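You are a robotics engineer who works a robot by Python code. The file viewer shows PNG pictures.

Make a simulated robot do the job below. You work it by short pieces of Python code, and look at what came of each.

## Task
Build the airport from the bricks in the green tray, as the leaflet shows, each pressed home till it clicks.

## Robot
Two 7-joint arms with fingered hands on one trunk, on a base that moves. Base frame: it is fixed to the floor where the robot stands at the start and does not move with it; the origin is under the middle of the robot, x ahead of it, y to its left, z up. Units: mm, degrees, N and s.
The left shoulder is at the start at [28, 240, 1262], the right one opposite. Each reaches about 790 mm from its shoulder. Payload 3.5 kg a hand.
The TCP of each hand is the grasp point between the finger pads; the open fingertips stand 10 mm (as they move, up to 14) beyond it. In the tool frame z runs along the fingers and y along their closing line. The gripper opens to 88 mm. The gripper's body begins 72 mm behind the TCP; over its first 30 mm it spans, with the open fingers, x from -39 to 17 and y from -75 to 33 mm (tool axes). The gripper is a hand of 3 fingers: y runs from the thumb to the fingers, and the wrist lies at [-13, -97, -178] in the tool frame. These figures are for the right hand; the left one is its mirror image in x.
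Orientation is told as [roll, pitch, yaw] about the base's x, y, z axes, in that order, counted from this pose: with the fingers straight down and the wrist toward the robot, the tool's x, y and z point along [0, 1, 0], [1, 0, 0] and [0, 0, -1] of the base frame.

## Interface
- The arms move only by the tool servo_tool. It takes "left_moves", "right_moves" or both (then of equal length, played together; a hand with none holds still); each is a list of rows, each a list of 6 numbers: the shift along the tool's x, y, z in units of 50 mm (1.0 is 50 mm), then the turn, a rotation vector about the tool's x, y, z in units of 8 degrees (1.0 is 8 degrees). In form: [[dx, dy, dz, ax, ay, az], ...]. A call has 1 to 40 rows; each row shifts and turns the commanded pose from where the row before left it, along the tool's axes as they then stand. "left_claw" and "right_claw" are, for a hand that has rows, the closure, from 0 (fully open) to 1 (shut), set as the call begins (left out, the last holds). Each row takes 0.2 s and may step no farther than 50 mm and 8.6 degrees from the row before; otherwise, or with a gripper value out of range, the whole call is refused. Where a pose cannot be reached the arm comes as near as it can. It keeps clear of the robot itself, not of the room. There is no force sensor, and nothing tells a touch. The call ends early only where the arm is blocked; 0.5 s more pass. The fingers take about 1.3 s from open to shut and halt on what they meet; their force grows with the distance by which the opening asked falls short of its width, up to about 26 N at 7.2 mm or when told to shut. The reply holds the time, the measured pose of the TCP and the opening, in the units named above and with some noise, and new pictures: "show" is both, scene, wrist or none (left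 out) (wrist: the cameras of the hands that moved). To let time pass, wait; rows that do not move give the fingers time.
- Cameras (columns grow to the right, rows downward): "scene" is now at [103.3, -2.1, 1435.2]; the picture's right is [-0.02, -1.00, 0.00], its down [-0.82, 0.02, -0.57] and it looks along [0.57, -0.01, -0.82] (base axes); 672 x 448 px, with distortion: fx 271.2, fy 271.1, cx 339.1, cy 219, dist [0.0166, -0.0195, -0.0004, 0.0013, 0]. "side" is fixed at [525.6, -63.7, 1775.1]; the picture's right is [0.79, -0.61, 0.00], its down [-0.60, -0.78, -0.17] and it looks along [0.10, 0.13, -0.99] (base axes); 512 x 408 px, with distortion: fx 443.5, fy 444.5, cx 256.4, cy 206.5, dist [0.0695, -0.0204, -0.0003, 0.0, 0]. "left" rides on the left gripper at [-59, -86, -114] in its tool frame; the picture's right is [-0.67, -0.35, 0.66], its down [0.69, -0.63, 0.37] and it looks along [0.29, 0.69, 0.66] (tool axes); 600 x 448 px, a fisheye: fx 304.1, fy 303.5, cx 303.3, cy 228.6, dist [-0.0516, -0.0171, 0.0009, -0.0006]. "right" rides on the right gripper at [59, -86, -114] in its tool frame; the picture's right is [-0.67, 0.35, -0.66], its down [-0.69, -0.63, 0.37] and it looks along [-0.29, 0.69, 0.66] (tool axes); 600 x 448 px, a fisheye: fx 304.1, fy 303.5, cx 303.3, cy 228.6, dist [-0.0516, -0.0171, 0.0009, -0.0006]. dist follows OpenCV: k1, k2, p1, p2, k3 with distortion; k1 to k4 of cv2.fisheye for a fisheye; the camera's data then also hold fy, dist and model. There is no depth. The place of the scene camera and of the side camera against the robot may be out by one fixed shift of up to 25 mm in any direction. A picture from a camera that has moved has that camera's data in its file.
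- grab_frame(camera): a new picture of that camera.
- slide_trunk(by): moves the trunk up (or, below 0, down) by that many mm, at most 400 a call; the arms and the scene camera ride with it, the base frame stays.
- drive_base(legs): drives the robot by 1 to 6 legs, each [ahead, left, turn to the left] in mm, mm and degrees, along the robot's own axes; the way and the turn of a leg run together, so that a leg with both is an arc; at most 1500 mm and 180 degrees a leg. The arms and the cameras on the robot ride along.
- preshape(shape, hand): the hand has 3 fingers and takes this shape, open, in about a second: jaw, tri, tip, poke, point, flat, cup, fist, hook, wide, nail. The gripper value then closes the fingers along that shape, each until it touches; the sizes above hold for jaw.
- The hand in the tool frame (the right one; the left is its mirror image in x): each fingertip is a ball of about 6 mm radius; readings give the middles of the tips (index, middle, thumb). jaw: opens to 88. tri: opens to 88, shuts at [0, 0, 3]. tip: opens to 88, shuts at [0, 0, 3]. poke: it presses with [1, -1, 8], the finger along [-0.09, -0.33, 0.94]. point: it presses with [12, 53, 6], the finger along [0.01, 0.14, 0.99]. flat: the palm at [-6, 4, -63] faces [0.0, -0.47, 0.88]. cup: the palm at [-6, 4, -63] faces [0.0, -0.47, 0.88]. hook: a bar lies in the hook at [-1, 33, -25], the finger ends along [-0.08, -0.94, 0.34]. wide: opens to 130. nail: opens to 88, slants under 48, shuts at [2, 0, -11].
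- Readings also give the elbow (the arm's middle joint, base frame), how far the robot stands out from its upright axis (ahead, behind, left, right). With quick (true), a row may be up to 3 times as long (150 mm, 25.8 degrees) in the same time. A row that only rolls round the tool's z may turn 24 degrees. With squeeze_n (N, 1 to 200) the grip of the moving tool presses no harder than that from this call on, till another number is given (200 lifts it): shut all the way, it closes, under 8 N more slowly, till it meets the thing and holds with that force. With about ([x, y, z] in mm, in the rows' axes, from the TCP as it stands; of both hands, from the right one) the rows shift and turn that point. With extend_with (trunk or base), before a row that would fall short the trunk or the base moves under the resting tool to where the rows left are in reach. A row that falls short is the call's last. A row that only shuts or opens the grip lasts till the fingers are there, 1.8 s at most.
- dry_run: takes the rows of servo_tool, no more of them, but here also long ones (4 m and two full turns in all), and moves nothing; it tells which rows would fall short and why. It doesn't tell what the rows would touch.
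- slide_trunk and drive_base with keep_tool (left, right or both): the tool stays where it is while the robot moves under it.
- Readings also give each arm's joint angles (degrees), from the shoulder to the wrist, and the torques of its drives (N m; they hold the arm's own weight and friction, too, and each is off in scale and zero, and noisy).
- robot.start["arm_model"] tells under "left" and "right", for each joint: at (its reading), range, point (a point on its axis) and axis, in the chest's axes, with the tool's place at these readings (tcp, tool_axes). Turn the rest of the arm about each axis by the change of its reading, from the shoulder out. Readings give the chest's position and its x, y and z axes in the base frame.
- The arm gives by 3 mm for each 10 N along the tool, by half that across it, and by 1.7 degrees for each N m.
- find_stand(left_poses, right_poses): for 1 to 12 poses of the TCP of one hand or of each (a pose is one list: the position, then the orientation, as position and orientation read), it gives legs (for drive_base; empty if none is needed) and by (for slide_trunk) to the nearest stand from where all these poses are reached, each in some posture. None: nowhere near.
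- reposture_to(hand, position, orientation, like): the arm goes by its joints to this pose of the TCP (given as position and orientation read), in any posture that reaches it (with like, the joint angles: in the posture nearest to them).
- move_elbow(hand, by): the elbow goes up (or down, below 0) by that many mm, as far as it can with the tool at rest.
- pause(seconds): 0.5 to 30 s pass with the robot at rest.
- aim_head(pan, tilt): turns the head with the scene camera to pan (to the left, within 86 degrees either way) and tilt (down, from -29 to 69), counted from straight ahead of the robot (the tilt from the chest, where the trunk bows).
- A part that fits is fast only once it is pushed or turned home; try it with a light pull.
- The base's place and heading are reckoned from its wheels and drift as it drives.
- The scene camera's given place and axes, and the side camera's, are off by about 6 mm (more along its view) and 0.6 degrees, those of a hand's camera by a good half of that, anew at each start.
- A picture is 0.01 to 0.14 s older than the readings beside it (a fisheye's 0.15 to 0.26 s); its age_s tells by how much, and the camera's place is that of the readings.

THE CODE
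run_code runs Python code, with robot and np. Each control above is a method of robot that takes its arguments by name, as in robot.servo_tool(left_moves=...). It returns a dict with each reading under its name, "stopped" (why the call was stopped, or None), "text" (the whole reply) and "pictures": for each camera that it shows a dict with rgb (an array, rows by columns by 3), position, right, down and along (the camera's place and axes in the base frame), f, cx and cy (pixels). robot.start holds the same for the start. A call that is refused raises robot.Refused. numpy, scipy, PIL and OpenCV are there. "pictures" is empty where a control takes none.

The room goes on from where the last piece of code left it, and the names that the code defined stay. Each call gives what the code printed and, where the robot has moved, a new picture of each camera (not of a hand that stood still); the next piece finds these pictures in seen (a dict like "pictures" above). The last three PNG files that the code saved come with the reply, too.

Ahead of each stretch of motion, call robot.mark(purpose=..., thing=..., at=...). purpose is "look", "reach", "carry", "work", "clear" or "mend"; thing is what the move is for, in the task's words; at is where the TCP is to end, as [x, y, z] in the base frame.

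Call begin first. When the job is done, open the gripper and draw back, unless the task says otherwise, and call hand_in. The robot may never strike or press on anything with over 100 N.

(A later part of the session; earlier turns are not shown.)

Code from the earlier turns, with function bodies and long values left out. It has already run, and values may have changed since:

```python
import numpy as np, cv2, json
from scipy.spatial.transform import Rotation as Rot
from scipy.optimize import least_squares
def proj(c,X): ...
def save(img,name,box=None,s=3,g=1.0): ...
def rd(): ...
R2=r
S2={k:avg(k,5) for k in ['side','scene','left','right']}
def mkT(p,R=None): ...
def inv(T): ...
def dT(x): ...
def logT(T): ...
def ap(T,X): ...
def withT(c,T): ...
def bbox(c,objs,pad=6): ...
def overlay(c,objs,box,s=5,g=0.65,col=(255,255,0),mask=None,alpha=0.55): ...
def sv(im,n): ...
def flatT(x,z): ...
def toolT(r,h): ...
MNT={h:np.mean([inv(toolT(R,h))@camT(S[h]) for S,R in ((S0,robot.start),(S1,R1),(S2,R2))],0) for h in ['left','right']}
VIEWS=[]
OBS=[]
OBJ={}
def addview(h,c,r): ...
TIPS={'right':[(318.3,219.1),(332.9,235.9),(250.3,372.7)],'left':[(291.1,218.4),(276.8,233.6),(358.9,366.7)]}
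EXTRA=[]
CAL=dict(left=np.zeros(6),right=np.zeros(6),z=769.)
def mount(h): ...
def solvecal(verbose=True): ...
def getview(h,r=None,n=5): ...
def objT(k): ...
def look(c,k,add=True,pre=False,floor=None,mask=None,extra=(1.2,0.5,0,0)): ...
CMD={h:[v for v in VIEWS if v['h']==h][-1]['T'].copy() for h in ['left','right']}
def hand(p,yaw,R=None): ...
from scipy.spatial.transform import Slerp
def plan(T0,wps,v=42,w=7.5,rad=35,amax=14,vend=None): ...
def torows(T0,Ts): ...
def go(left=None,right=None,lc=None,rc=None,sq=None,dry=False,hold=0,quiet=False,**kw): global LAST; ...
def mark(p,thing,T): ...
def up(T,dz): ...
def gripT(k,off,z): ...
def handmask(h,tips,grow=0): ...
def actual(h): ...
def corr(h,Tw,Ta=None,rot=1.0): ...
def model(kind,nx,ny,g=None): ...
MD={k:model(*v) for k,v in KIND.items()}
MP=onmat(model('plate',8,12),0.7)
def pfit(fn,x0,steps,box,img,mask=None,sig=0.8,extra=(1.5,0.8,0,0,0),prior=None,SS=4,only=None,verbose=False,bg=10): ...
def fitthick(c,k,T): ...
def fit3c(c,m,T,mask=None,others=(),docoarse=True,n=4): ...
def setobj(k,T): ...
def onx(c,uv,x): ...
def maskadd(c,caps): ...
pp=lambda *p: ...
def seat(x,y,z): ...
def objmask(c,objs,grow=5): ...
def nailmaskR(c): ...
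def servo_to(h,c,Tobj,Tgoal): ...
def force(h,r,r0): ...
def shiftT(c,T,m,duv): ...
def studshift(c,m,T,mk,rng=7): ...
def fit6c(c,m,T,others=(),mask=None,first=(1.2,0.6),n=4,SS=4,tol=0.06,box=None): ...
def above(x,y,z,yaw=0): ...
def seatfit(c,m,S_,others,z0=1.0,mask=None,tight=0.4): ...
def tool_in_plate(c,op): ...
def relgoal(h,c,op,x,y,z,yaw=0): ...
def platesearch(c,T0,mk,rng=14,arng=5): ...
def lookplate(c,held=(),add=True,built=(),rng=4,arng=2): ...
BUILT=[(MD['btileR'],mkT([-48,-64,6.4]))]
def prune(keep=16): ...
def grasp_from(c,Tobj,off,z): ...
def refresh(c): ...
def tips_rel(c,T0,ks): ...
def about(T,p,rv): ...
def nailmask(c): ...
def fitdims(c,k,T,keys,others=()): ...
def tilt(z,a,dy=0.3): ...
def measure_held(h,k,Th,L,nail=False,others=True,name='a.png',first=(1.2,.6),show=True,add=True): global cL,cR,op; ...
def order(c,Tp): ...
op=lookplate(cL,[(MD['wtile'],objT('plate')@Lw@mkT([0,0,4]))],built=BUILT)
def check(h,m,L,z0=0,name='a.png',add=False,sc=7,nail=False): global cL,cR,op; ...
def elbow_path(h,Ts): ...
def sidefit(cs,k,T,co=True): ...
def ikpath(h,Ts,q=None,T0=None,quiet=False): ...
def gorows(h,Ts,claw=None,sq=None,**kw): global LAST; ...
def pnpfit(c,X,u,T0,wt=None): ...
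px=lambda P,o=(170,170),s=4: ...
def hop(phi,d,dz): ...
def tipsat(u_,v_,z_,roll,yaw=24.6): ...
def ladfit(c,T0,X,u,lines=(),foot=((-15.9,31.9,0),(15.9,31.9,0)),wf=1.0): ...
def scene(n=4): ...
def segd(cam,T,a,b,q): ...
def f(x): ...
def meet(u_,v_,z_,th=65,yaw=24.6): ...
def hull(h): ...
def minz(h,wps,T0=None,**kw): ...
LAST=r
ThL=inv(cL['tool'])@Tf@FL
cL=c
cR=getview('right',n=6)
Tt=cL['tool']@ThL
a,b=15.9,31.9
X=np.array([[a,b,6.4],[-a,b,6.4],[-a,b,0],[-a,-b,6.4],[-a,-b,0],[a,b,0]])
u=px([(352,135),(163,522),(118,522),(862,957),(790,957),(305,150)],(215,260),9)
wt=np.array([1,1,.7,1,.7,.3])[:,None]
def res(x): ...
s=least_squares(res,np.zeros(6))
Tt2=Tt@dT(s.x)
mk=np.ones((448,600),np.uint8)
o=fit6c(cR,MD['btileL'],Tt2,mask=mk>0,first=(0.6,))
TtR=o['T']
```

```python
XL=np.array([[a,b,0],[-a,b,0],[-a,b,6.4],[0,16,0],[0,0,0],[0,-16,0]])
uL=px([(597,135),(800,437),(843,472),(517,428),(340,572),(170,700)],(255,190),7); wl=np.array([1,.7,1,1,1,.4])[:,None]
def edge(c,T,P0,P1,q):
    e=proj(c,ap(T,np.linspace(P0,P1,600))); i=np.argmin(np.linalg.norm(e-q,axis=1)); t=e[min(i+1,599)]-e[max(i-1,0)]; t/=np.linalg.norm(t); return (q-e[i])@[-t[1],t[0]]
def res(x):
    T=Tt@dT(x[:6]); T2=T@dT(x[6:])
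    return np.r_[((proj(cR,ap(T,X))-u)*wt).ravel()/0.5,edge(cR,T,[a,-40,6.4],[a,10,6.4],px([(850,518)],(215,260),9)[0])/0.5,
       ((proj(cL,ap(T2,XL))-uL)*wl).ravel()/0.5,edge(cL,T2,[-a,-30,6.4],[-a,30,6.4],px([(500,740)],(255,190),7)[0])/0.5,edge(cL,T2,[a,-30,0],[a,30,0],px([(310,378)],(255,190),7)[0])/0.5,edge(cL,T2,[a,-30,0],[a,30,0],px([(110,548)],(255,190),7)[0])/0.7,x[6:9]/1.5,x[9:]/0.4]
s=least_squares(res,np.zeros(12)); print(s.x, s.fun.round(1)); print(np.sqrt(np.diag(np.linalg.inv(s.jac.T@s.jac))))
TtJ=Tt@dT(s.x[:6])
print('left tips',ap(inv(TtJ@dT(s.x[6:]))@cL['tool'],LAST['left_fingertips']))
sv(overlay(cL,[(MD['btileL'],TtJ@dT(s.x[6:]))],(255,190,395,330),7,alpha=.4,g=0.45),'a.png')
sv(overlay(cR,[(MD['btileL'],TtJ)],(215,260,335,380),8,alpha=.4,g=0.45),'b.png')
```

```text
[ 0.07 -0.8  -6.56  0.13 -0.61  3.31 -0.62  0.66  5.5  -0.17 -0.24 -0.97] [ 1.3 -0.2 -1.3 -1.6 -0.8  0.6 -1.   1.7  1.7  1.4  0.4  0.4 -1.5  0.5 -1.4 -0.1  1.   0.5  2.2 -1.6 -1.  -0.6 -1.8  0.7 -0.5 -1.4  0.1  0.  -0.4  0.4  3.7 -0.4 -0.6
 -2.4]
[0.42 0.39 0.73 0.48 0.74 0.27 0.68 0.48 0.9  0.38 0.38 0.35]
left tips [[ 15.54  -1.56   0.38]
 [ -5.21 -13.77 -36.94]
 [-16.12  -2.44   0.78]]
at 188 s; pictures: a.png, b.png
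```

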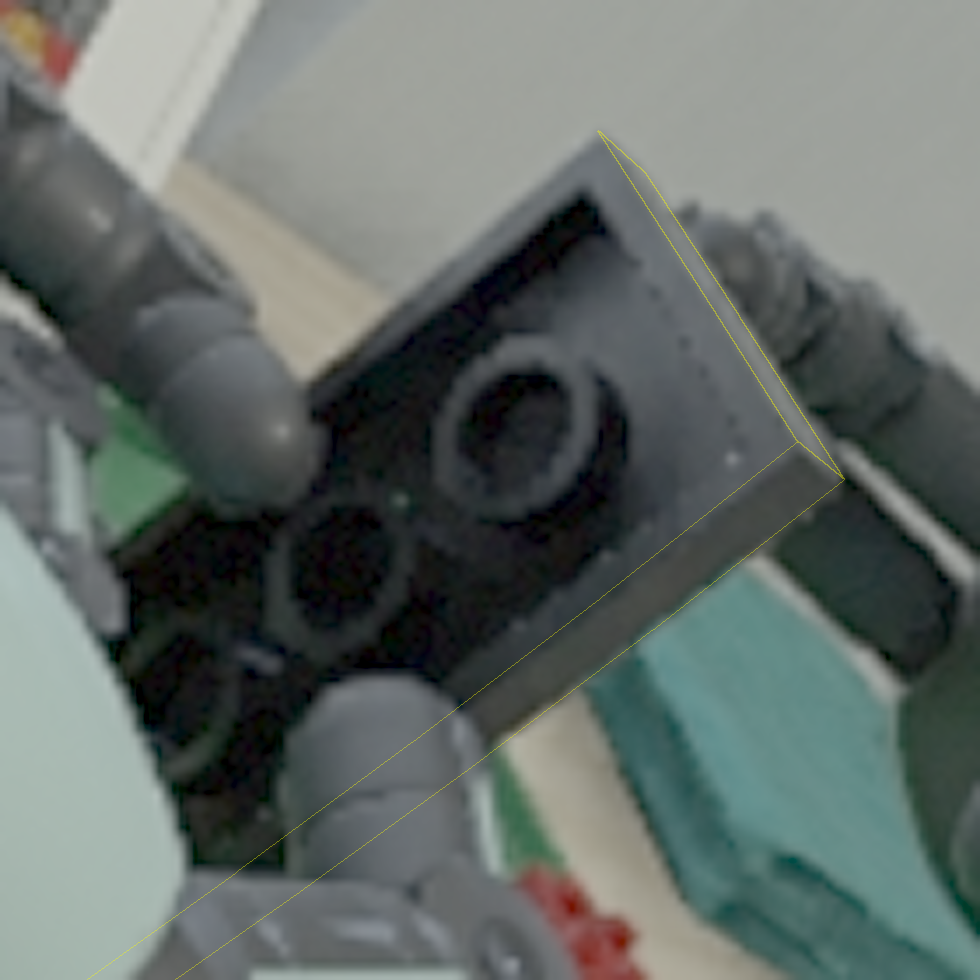

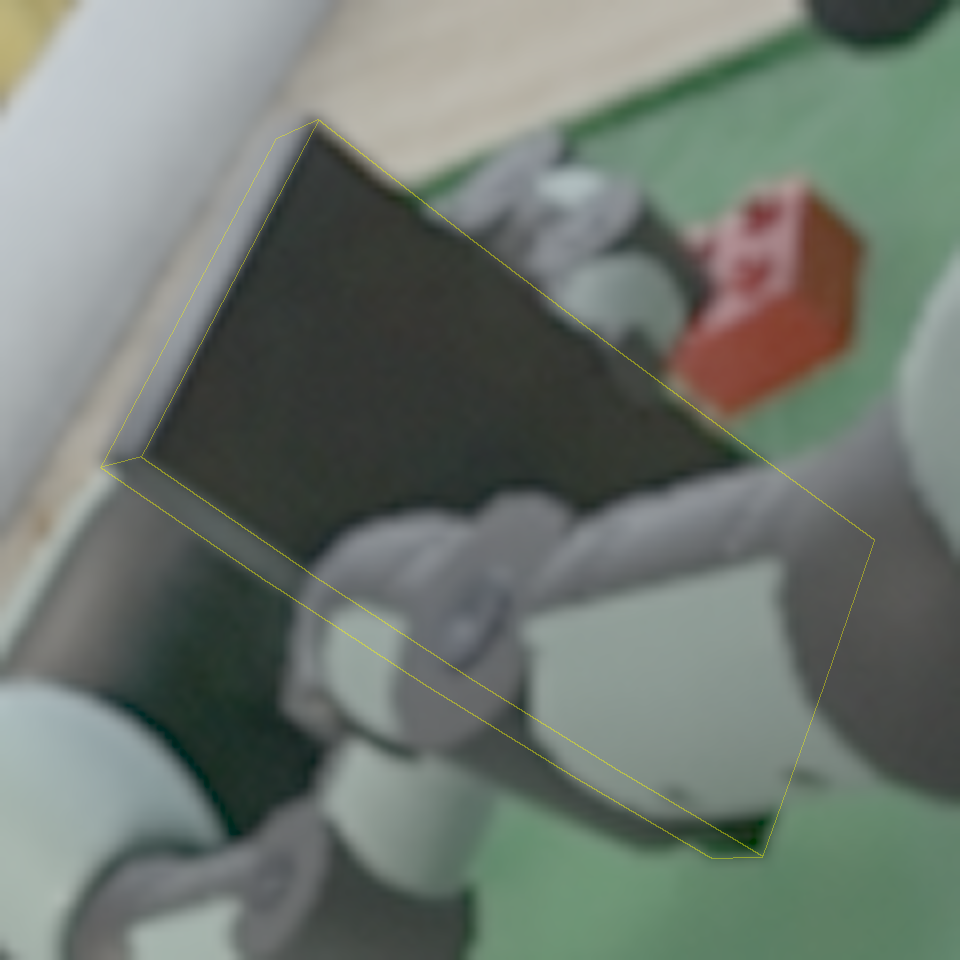

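```python
def drawtips(c,P,box,s,name,r=6):
    im=cv2.resize(np.array(c['rgb'][box[1]:box[3],box[0]:box[2]],np.float32),None,fx=s,fy=s,interpolation=cv2.INTER_CUBIC); im=(255*(np.clip(im,0,255)/255)**0.5).astype(np.uint8).copy()
    for p in P:
        d=p-c['position']; d/=np.linalg.norm(d); e1=np.cross(d,[0.3,0.2,1]); e1/=np.linalg.norm(e1); e2=np.cross(d,e1)
        Q=p+r*(np.cos(np.linspace(0,6.283,40))[:,None]*e1+np.sin(np.linspace(0,6.283,40))[:,None]*e2)
        q=(proj(c,Q)+0.5-box[:2])*s-0.5; cv2.polylines(im,[q.round().astype(np.int32)],True,(255,255,0),1)
    sv(im,name)
PR=ap(cR['tool'],LAST['right_fingertips']); PL=ap(cL['tool'],LAST['left_fingertips'])
drawtips(cR,np.r_[PR,PL],np.array([230,200,380,380]),6,'a.png')
drawtips(cL,np.r_[PR,PL],np.array([260,190,440,350]),6,'b.png')
```

```text
at 188 s; pictures: a.png, b.png
```

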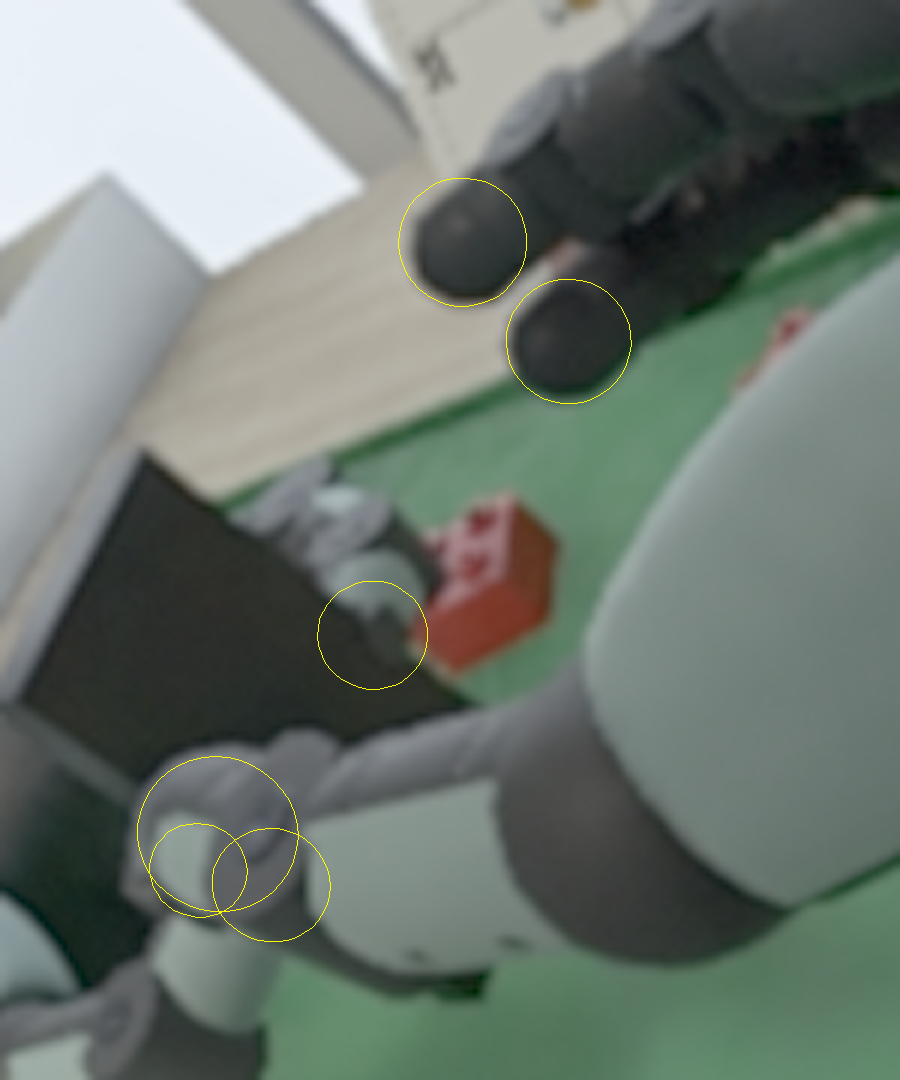

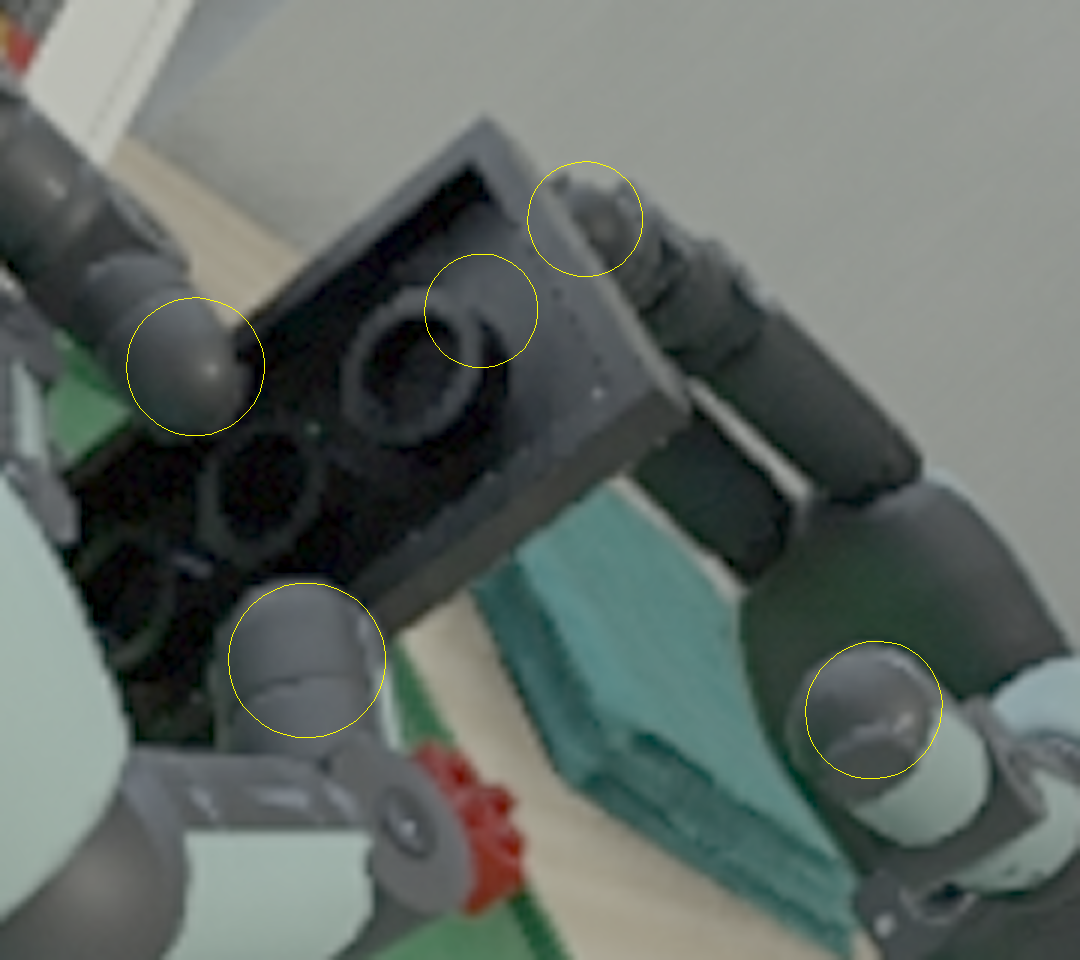

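```python
d=cR['position']-TtJ[:3,3]; d/=np.linalg.norm(d)
Treal=TtJ.copy(); Treal[:3,3]+=3.2*d
Gw=Treal@hand([0.8,21,7.2],0)
G=corr('right',Gw,Ta=cR['tool'])
print(logT(inv(CMD['right'])@G))
mark('reach','black tile, from the left hand',G)
r=go(right=[G],v=60,hold=2)
cR=getview('right'); cL=getview('left')
PR=ap(cR['tool'],LAST['right_fingertips']); PL=ap(cL['tool'],LAST['left_fingertips'])
print(ap(inv(Treal),PR))
drawtips(cR,np.r_[PR,PL],np.array([230,200,380,380]),6,'a.png',5.4)
drawtips(cL,np.r_[PR,PL],np.array([260,190,440,350]),6,'b.png',5.4)
```

```text
[-2.29 -1.21 37.72 -0.9  -0.54 -3.48]
right n 5 t 189.0 stop None pos [687.5, -21.2, 912.4] err [-1.96 -1.76  2.64] [0.11 0.03 0.29] w 50.8 tips [[5.2, 30.6, 3.4], [-9.5, 30.9, 3.0], [0.5, -32.1, 3.1]] elb [533.1, -472.2, 861.7] q [8.1, 12.3, -31.2, 108.4, 73.4, -21.8, 37.6] tq [5.7, -1.77, -0.67, 5.48, 0.24, 0.11, -0.04] chest z 1165.3
[[ 30.68  26.11   4.88]
 [ 30.95  11.41   5.35]
 [-32.02  21.54   5.44]]
at 189 s; pictures: scene, right, side, a.png, b.png
```

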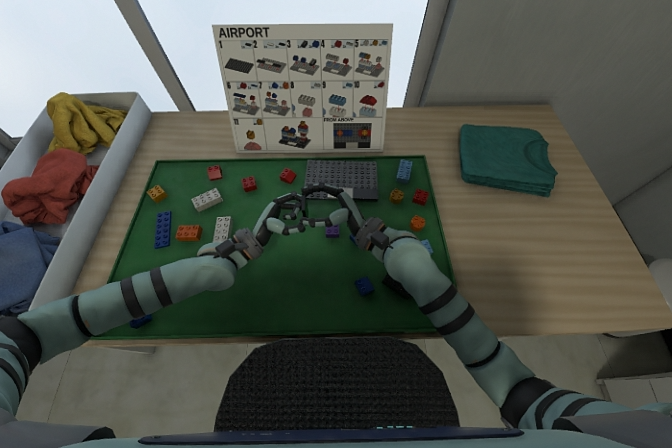

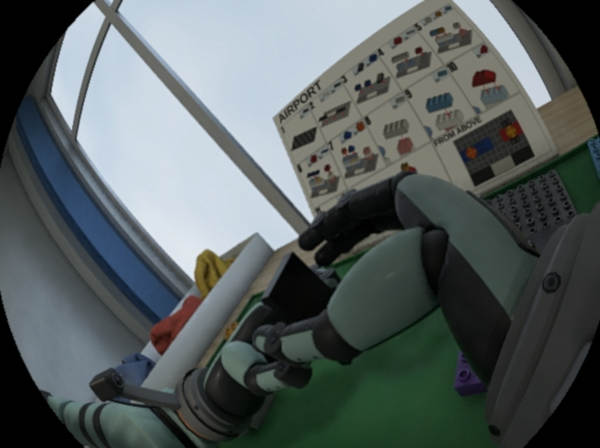

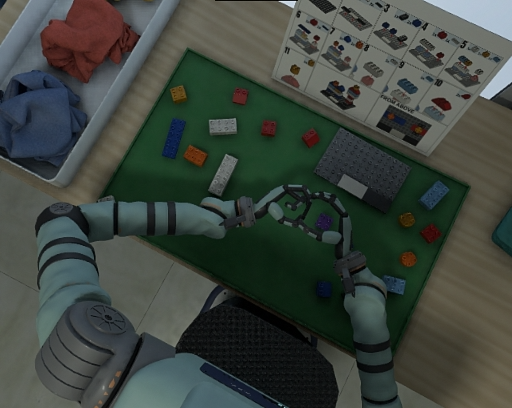

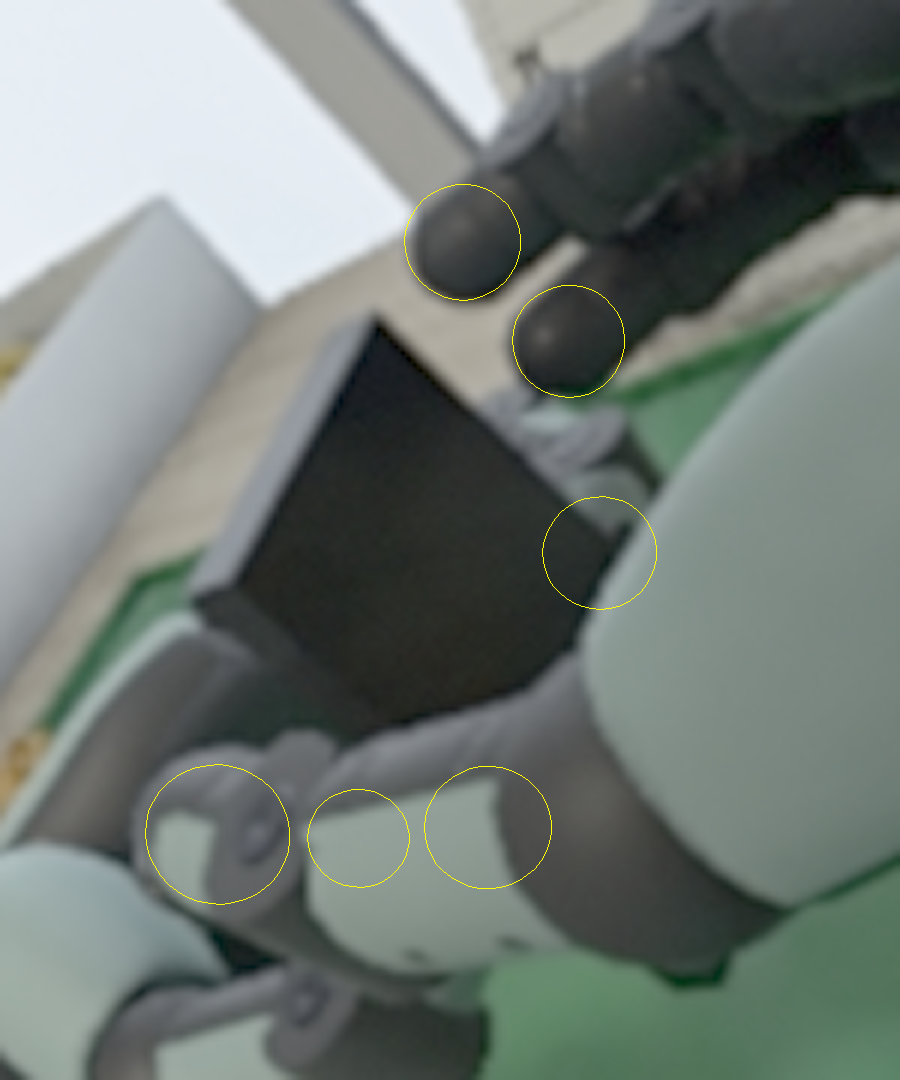

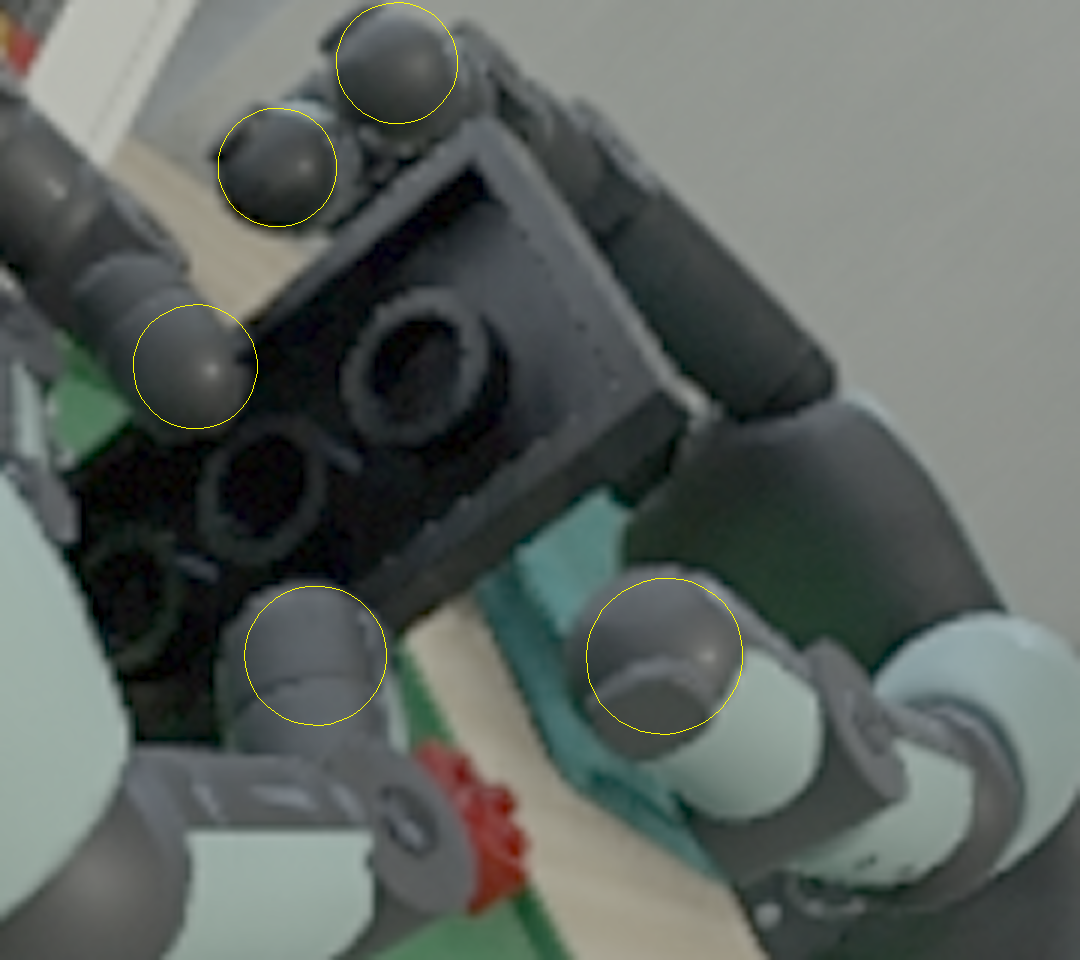

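```python
mark('reach','black tile, from the left hand',CMD['right'])
r=gorows('right',[CMD['right']]*4,claw=0.76,sq=10)
print(r['left_width'],r['left_fingertips'])
cR=getview('right'); cL=getview('left')
PR=ap(cR['tool'],LAST['right_fingertips']); PL=ap(cL['tool'],LAST['left_fingertips'])
print(ap(inv(Treal),PR))
drawtips(cR,np.r_[PR,PL],np.array([230,200,380,380]),6,'a.png',5.4)
drawtips(cL,np.r_[PR,PL],np.array([260,190,440,350]),6,'b.png',5.4)
```

```text
right t 190.9 stop None pos [687.9, -21.5, 912.0] err [-1.56 -2.06  2.24] w 26.8 tips [[5.0, 17.9, 3.0], [-9.1, 18.6, 3.3], [1.3, -21.1, 1.8]] tq [5.0, -1.24, -0.95, 5.57, 0.3, 0.0, -0.09]
20.3 [[-2.2, 16.0, -10.5], [7.9, -2.7, -49.5], [-1.1, -17.0, -10.7]]
[[ 18.19  25.52   5.77]
 [ 18.86  11.42   5.54]
 [-20.81  21.91   7.13]]
at 191 s; pictures: scene, right, side, a.png, b.png
```

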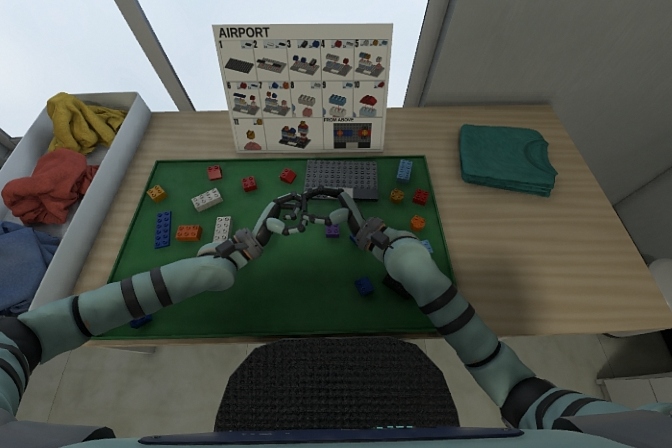

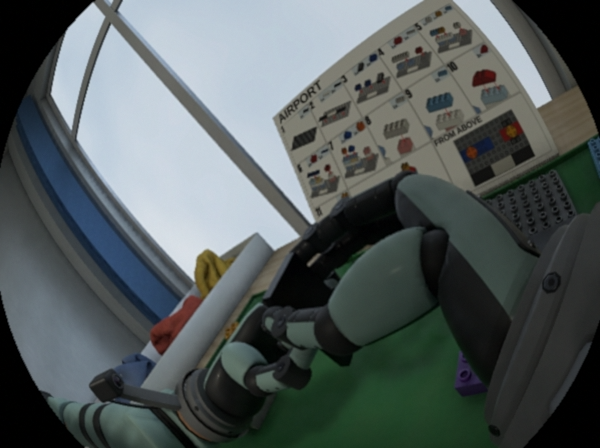

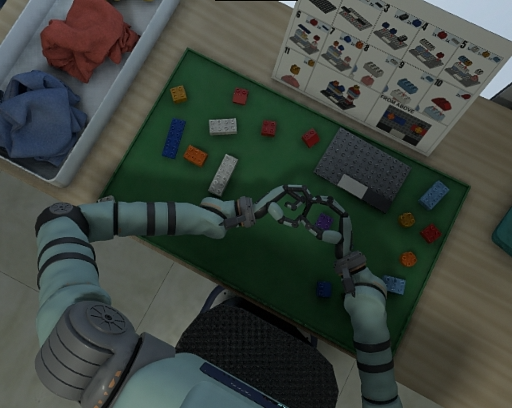

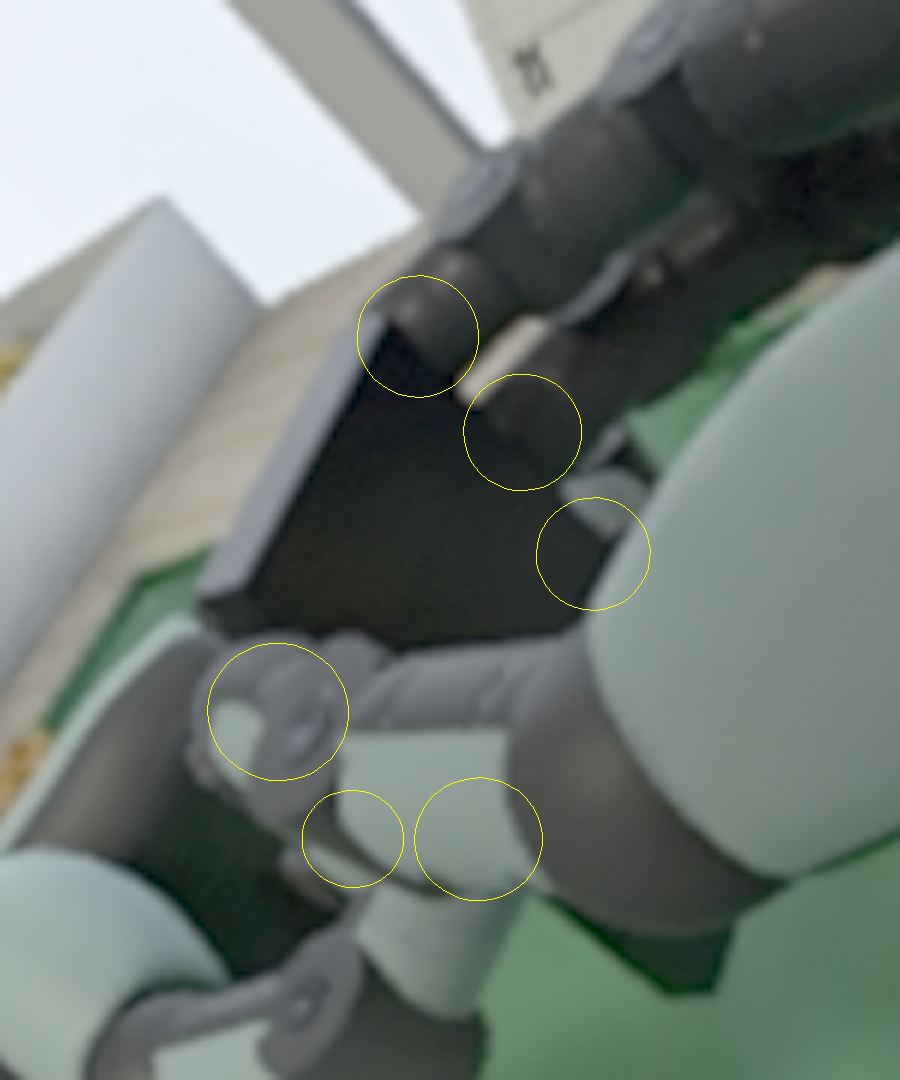

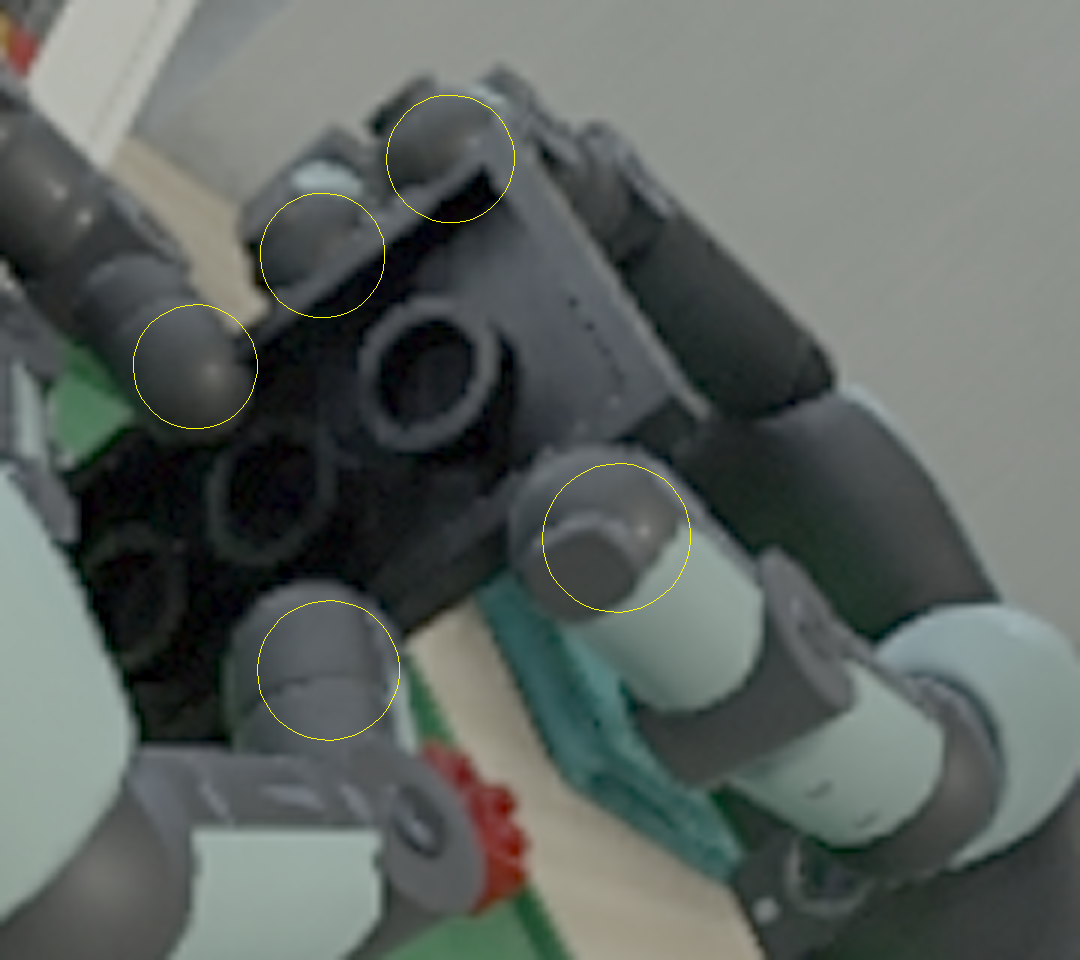

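```python
def solvescale():
    keys=sorted({o['key'] for o in OBS}); nv=len(VIEWS); i0=20; i1=i0+3*len(keys)
    def f(p):
        M={'left':MNT['left']@dT(p[:6]),'right':MNT['right']@dT(p[6:12])}; r=[p[:12]/np.array([2.5,2.5,2.5,.3,.3,.3]*2),p[13:19]/1.3]
        tipd=[p[13:16],p[13:16],p[16:19]]
        for h in M:
            X=np.array(R2[h+'_fingertips'])+np.array(tipd)*([-1,1,1] if h=='left' else 1)
            r.append(((proj(withT(S2[h],M[h]),X)-TIPS[h])/0.9).ravel())
        E=p[i1:].reshape(nv,6); r.append((E/np.array([.7,.7,.5,.12,.12,.12])).ravel())
        Ci=[inv(v['T']@dT(e)@M[v['h']]) for v,e in zip(VIEWS,E)]
        for o in OBS:
            k=keys.index(o['key']); T=Ci[o['v']]@flatT(p[i0+3*k:i0+3*k+3],p[12]); T[:3,3]/=1+p[19]/100
            r.append(o['W']@logT(inv(o['F'])@T@inv(o['T'])@o['F']))
        for g in EXTRA: r.append(np.atleast_1d(g(p,M)))
        return np.concatenate(r)
    p0=np.r_[CAL['left'],CAL['right'],CAL['z'],np.zeros(7),np.concatenate([OBJ[k] for k in keys]),np.concatenate([v.get('e',np.zeros(6)) for v in VIEWS])]
    s=least_squares(f,p0,loss='soft_l1',f_scale=1.5,max_nfev=15); p=s.x; sd_=np.sqrt(np.diag(np.linalg.inv(s.jac.T@s.jac)))
    print('cost',s.cost,len(s.fun),'scale%',p[19],sd_[19],'L',p[:6],'R',p[6:12],'z',p[12],'tip',p[13:19],'sd',sd_[:13])
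    return s
import time
t0=time.time(); print(len(VIEWS),len(OBS),len(EXTRA)); ss=solvescale(); print(time.time()-t0)
```

```text
100 104 0
cost 192.8962482402396 1254 scale% -0.04616417118108922 0.1436581847924645 L [-1.04 -0.51 -2.21 -0.55  0.49  0.04] R [-1.76 -1.04  4.06 -0.34 -0.17  0.02] z 766.049261621931 tip [-0.61 -0.13 -0.22  0.2  -1.28  0.47] sd [0.8  0.53 0.94 0.07 0.06 0.06 0.78 0.53 0.89 0.07 0.06 0.07 1.19]
203.0649688243866
at 191 s; pictures: none, as the robot has not moved
```

```python
TL=CMD['left']@mkT([0,0,-45])
mark('clear','black tile, handed to the right hand',TL)
r=gorows('left',[CMD['left']]*3+plan(CMD['left'],[TL]),claw=0.5)
print(r['right_width'],r['right_fingertips'])
cR=getview('right')
Th=inv(cR['tool'])@Treal
sv(overlay(cR,[(MD['btileL'],cR['tool']@Th)],(230,220,380,380),6,alpha=.4,g=0.45),'a.png')
```

```text
left t 194.4 stop None pos [670.5, 13.0, 885.8] err [-2.06 -2.63  0.69] w 43.4 tips [[0.2, 27.8, -11.3], [7.5, -2.4, -40.2], [-0.1, -28.5, -11.7]] tq [6.69, 8.3, 3.13, 4.76, -0.11, 0.63, -0.09]
26.1 [[5.0, 17.9, 3.0], [-9.2, 18.5, 3.9], [0.1, -20.4, 1.8]]
at 194 s; pictures: scene, left, side, a.png
```

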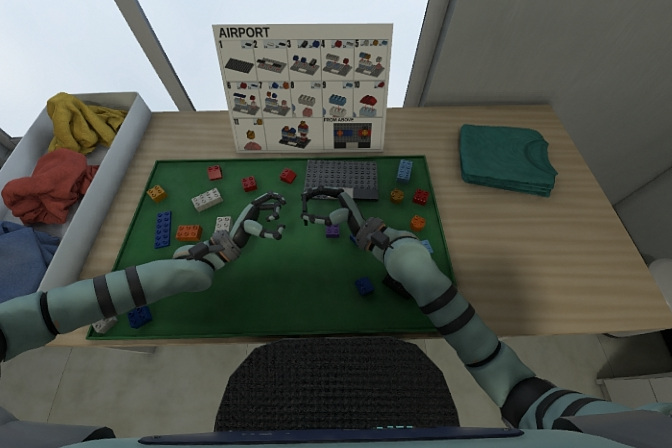

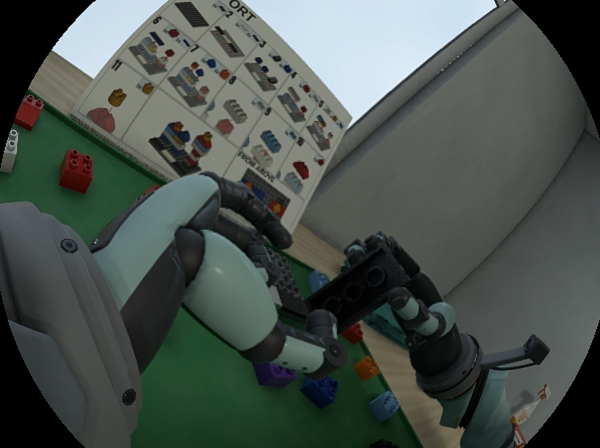

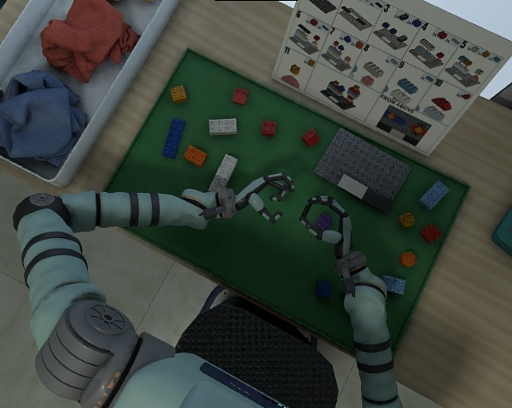

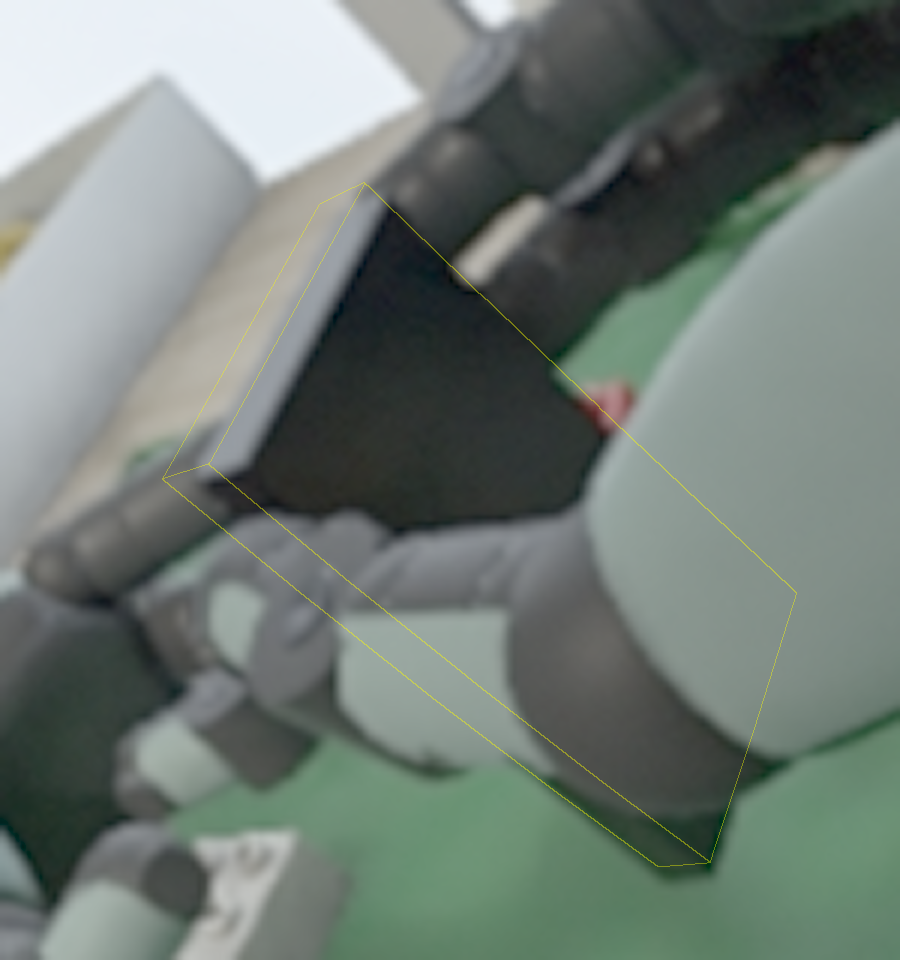

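```python
u=px([(388,203),(243,470),(203,480),(712,872),(660,882),(345,218)],(230,220),6)
T0=Treal
def res(x):
    T=T0@dT(x); return np.r_[((proj(cR,ap(T,X))-u)*wt).ravel()/0.5,edge(cR,T,[a,-40,6.4],[a,30,6.4],px([(600,428)],(230,220),6)[0])/0.5,x[:3]/5,x[3:]/4]
s=least_squares(res,np.zeros(6)); print(s.x,s.fun.round(1))
mk=np.ones((448,600),np.uint8)
cv2.fillPoly(mk,[px([(0,540),(170,430),(195,495),(260,505),(370,505),(400,525),(575,505),(585,460),(900,100),(900,730),(770,775),(660,825),(580,800),(500,775),(420,790),(200,830),(0,900)],(230,220),6).astype(np.int32),
  px([(370,185),(440,110),(600,0),(900,0),(900,100),(565,350),(480,280),(440,245)],(230,220),6).astype(np.int32)],0)
MKR=mk>0
o=fit6c(cR,MD['btileL'],T0@dT(s.x),mask=MKR,first=(0.6,))
print(logT(inv(T0)@o['T']),o['sd'],o['rms'])
Th=inv(cR['tool'])@o['T']; print('tips in tile',ap(inv(Th),LAST['right_fingertips']), logT(inv(Th)@inv(hand([0,0,0],0))))
sv(overlay(cR,[(MD['btileL'],o['T'])],(230,220,380,380),6,alpha=.4,g=0.45,mask=MKR),'a.png')
Lt=mkT([-48,64,6.4]); Gs=objT('plate')@Lt@inv(Th); Gh=up(Gs,14)
print(logT(Gh@inv(hand([0,0,0],0))))
mid=mkT(0.5*(CMD['right'][:3,3]+Gh[:3,3])+[0,0,20],Slerp([0,1],Rot.from_matrix([CMD['right'][:3,:3],Gh[:3,:3]]))(0.7).as_matrix())
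wR=[mid,up(Gh,22),Gh]; ikpath('right',wR); print(minz('right',wR))
GB=gripT('blueL',(0,0),17.5); wL=[up(GB,45)]; ikpath('left',wL); print(minz('left',wL)); print(logT(inv(CMD['left'])@GB))
```

```text
[ 1.24 -3.6  -2.67  1.61  3.34 -1.61] [ 0.   0.2  0.8 -0.7 -1.5  1.  -0.2  0.5 -0.1 -0.6 -0.4  0.8 -0.8  0.2 -0.7 -0.5  0.4  0.8 -0.4]
[-0.02 -1.95 -0.4   2.09  2.98 -1.1 ] [0.04 0.04 0.33 0.18 0.22 0.11] 3.4101965786167736
tips in tile [[ 17.21  27.97   5.94]
 [ 18.08  13.76   5.67]
 [-21.02  22.44   5.51]] [-0.73 22.78  8.29 -2.38 -2.77  0.96]
[797.1   50.16 794.75  -1.84  -3.18  22.09]
right q [ 46. -12. -31.  65.   8. -91.  77.] e 0.2 max 0.2 elbow uvz [ 441. -493.  943.] wrist [ 640. -287.  968.]
[ 83.  93. 109. 111. 107. 103.  99.  96.  92.  88.  79.  67.  54.  41.  26.  16.]
left q [ 37. 114. -89. 125.  -8.  19.  50.] e 0.0 max 0.1 elbow uvz [ 269.  166. 1257.] wrist [ 403.  124. 1006.]
[47. 52. 61. 73. 77. 71. 66. 62. 59. 56. 54. 53. 52. 52. 53. 53. 54.]
[  77.78 -164.88 -312.9    47.94   84.93   44.06]
at 194 s; pictures: a.png
```

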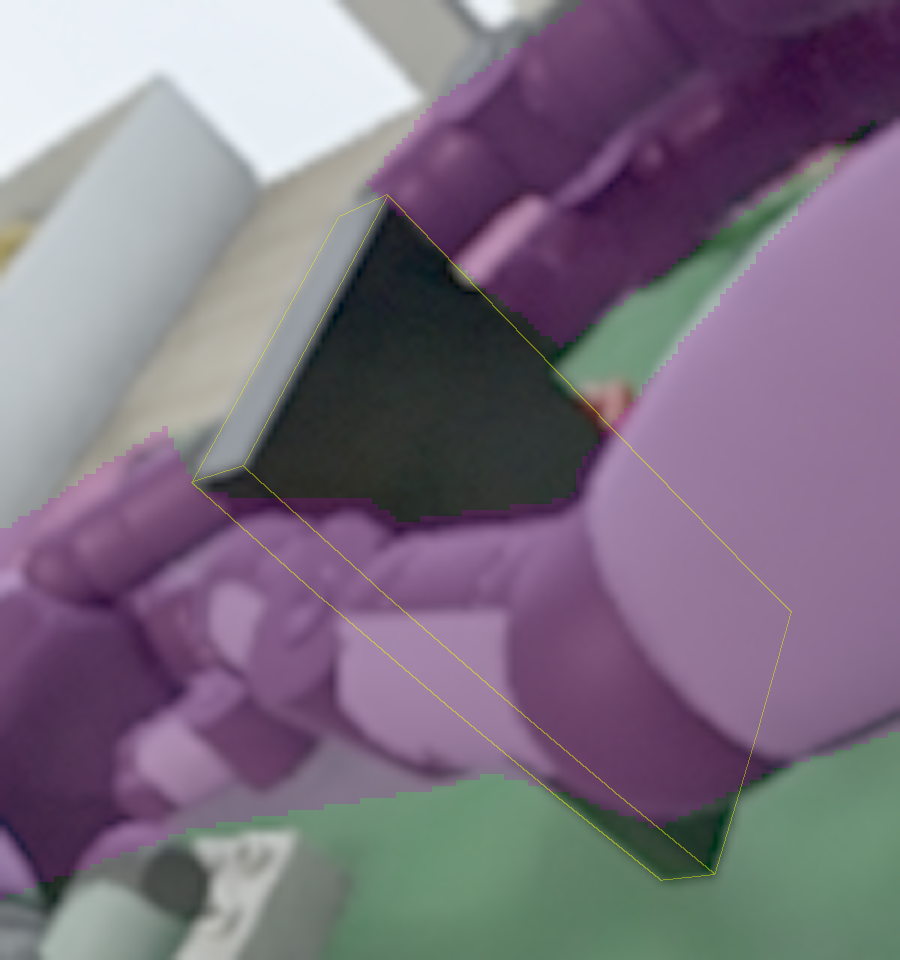

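```python
wL=[up(mkT(CMD['left'][:3,3]*0.75+GB[:3,3]*0.25,Slerp([0,1],Rot.from_matrix([CMD['left'][:3,:3],GB[:3,:3]]))(0.3).as_matrix()),35),up(GB,70),up(GB,45)]
print(minz('left',wL))
r=go(left=wL,right=wR,dry=True)
if 'short' not in r['text'] or 'No row' in r['text'] or 'none' in r['text'].lower(): pass
```

```text
[ 48.  56.  71.  88. 100.  98.  93.  89.  86.  83.  80.  79.  78.  78.  78.  75.  63.  54.]
every row is in reach
left fingertips at the last pose, as now bent (base frame): [[411.0, 201.0, 839.0], [389.0, 224.0, 867.0], [364.0, 231.0, 838.0]]
right fingertips at the last pose, as now bent (base frame): [[811.0, 60.0, 795.0], [816.0, 47.0, 795.0], [777.0, 40.0, 795.0]]
at 194 s; pictures: scene, side
```

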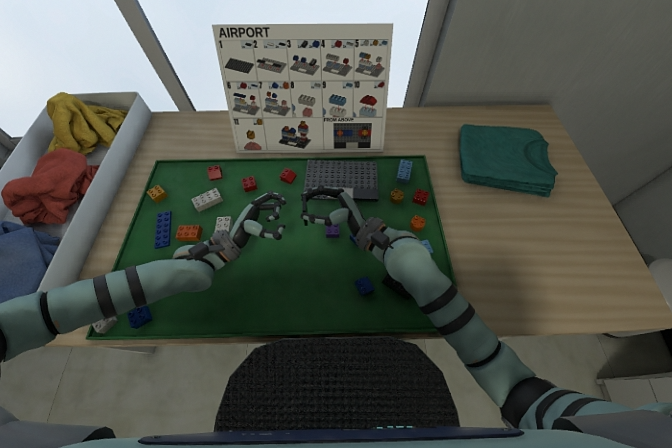

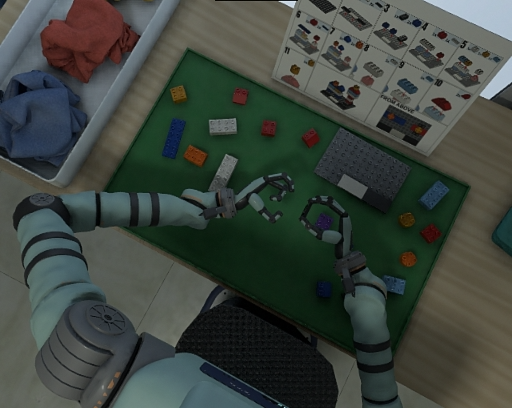

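```python
mark('carry','black tile',Gh)
r=go(left=wL,right=wR,hold=1)
def measure2(h,k,Th,L,mask=None,name='a.png',first=(1.0,.5),sc=7):
    global op,cL,cR
    c=getview(h); c['mask']=handmask(h,LAST[h+'_fingertips'],1)
    op=lookplate(c,[(MD[k],c['tool']@Th)],built=BUILT,add=False); S_=op['T']@L
    bl=[(MP,op['T'])]+[(m,op['T']@l) for m,l in order(c,op['T'])]
    ot=fit6c(c,MD[k],c['tool']@Th,others=bl,first=first,mask=mask)
    print(' held rel seat',logT(inv(S_)@ot['T']),'sd',ot['sd'],'rms',round(ot['rms'],2)); print(' by earlier hold',logT(inv(S_)@c['tool']@Th))
    sv(overlay(c,bl+[(MD[k],ot['T'])],bbox(c,[(MD[k],ot['T']),(MD[k],S_)],22),sc,alpha=.25,g=0.55),name)
    if h=='left': cL=c
    else: cR=c
    return c,ot['T'],S_
c,To,S_=measure2('right','btileL',Th,Lt,mask=MKR)
```

```text
left n 19 t 198.5 stop None pos [387.8, 215.3, 828.0] err [-2.16 -2.74 -0.56] [-0.36 -0.01  0.19] w 43.5 tips [[0.2, 27.8, -11.3], [7.5, -2.4, -40.2], [-0.1, -28.5, -11.7]] elb [172.8, 260.4, 1263.0] q [40.2, 114.3, -92.9, 125.6, -7.7, 19.0, 49.3] tq [2.58, 12.63, 1.97, 0.41, -0.02, 0.31, 0.0] chest z 1164.2
right n 19 t 198.5 stop None pos [795.7, 47.0, 798.0] err [-1.4  -3.16  3.25] [ 0.38 -0.12  0.16] w 24.8 tips [[5.0, 17.9, 3.0], [-7.6, 18.0, 2.7], [0.5, -20.8, 3.6]] elb [673.1, -285.1, 974.6] q [56.9, 1.6, -53.6, 68.7, 32.4, -95.7, 96.8] tq [11.89, -1.13, 0.81, 4.26, -0.25, -0.17, -0.03] chest z 1164.2
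 plate search [-0.5 -1.5  0. ] [873.7  -14.89 766.42   0.06   0.12  21.23] rms 3.25
 held rel seat [-0.85  0.77 16.22 -0.72 -3.09 -0.38] sd [0.04 0.04 0.27 0.32 0.25 0.12] rms 2.84
 by earlier hold [-0.63  0.32 16.88  0.18 -0.3   0.08]
at 198 s; pictures: scene, right, left, side, a.png
```

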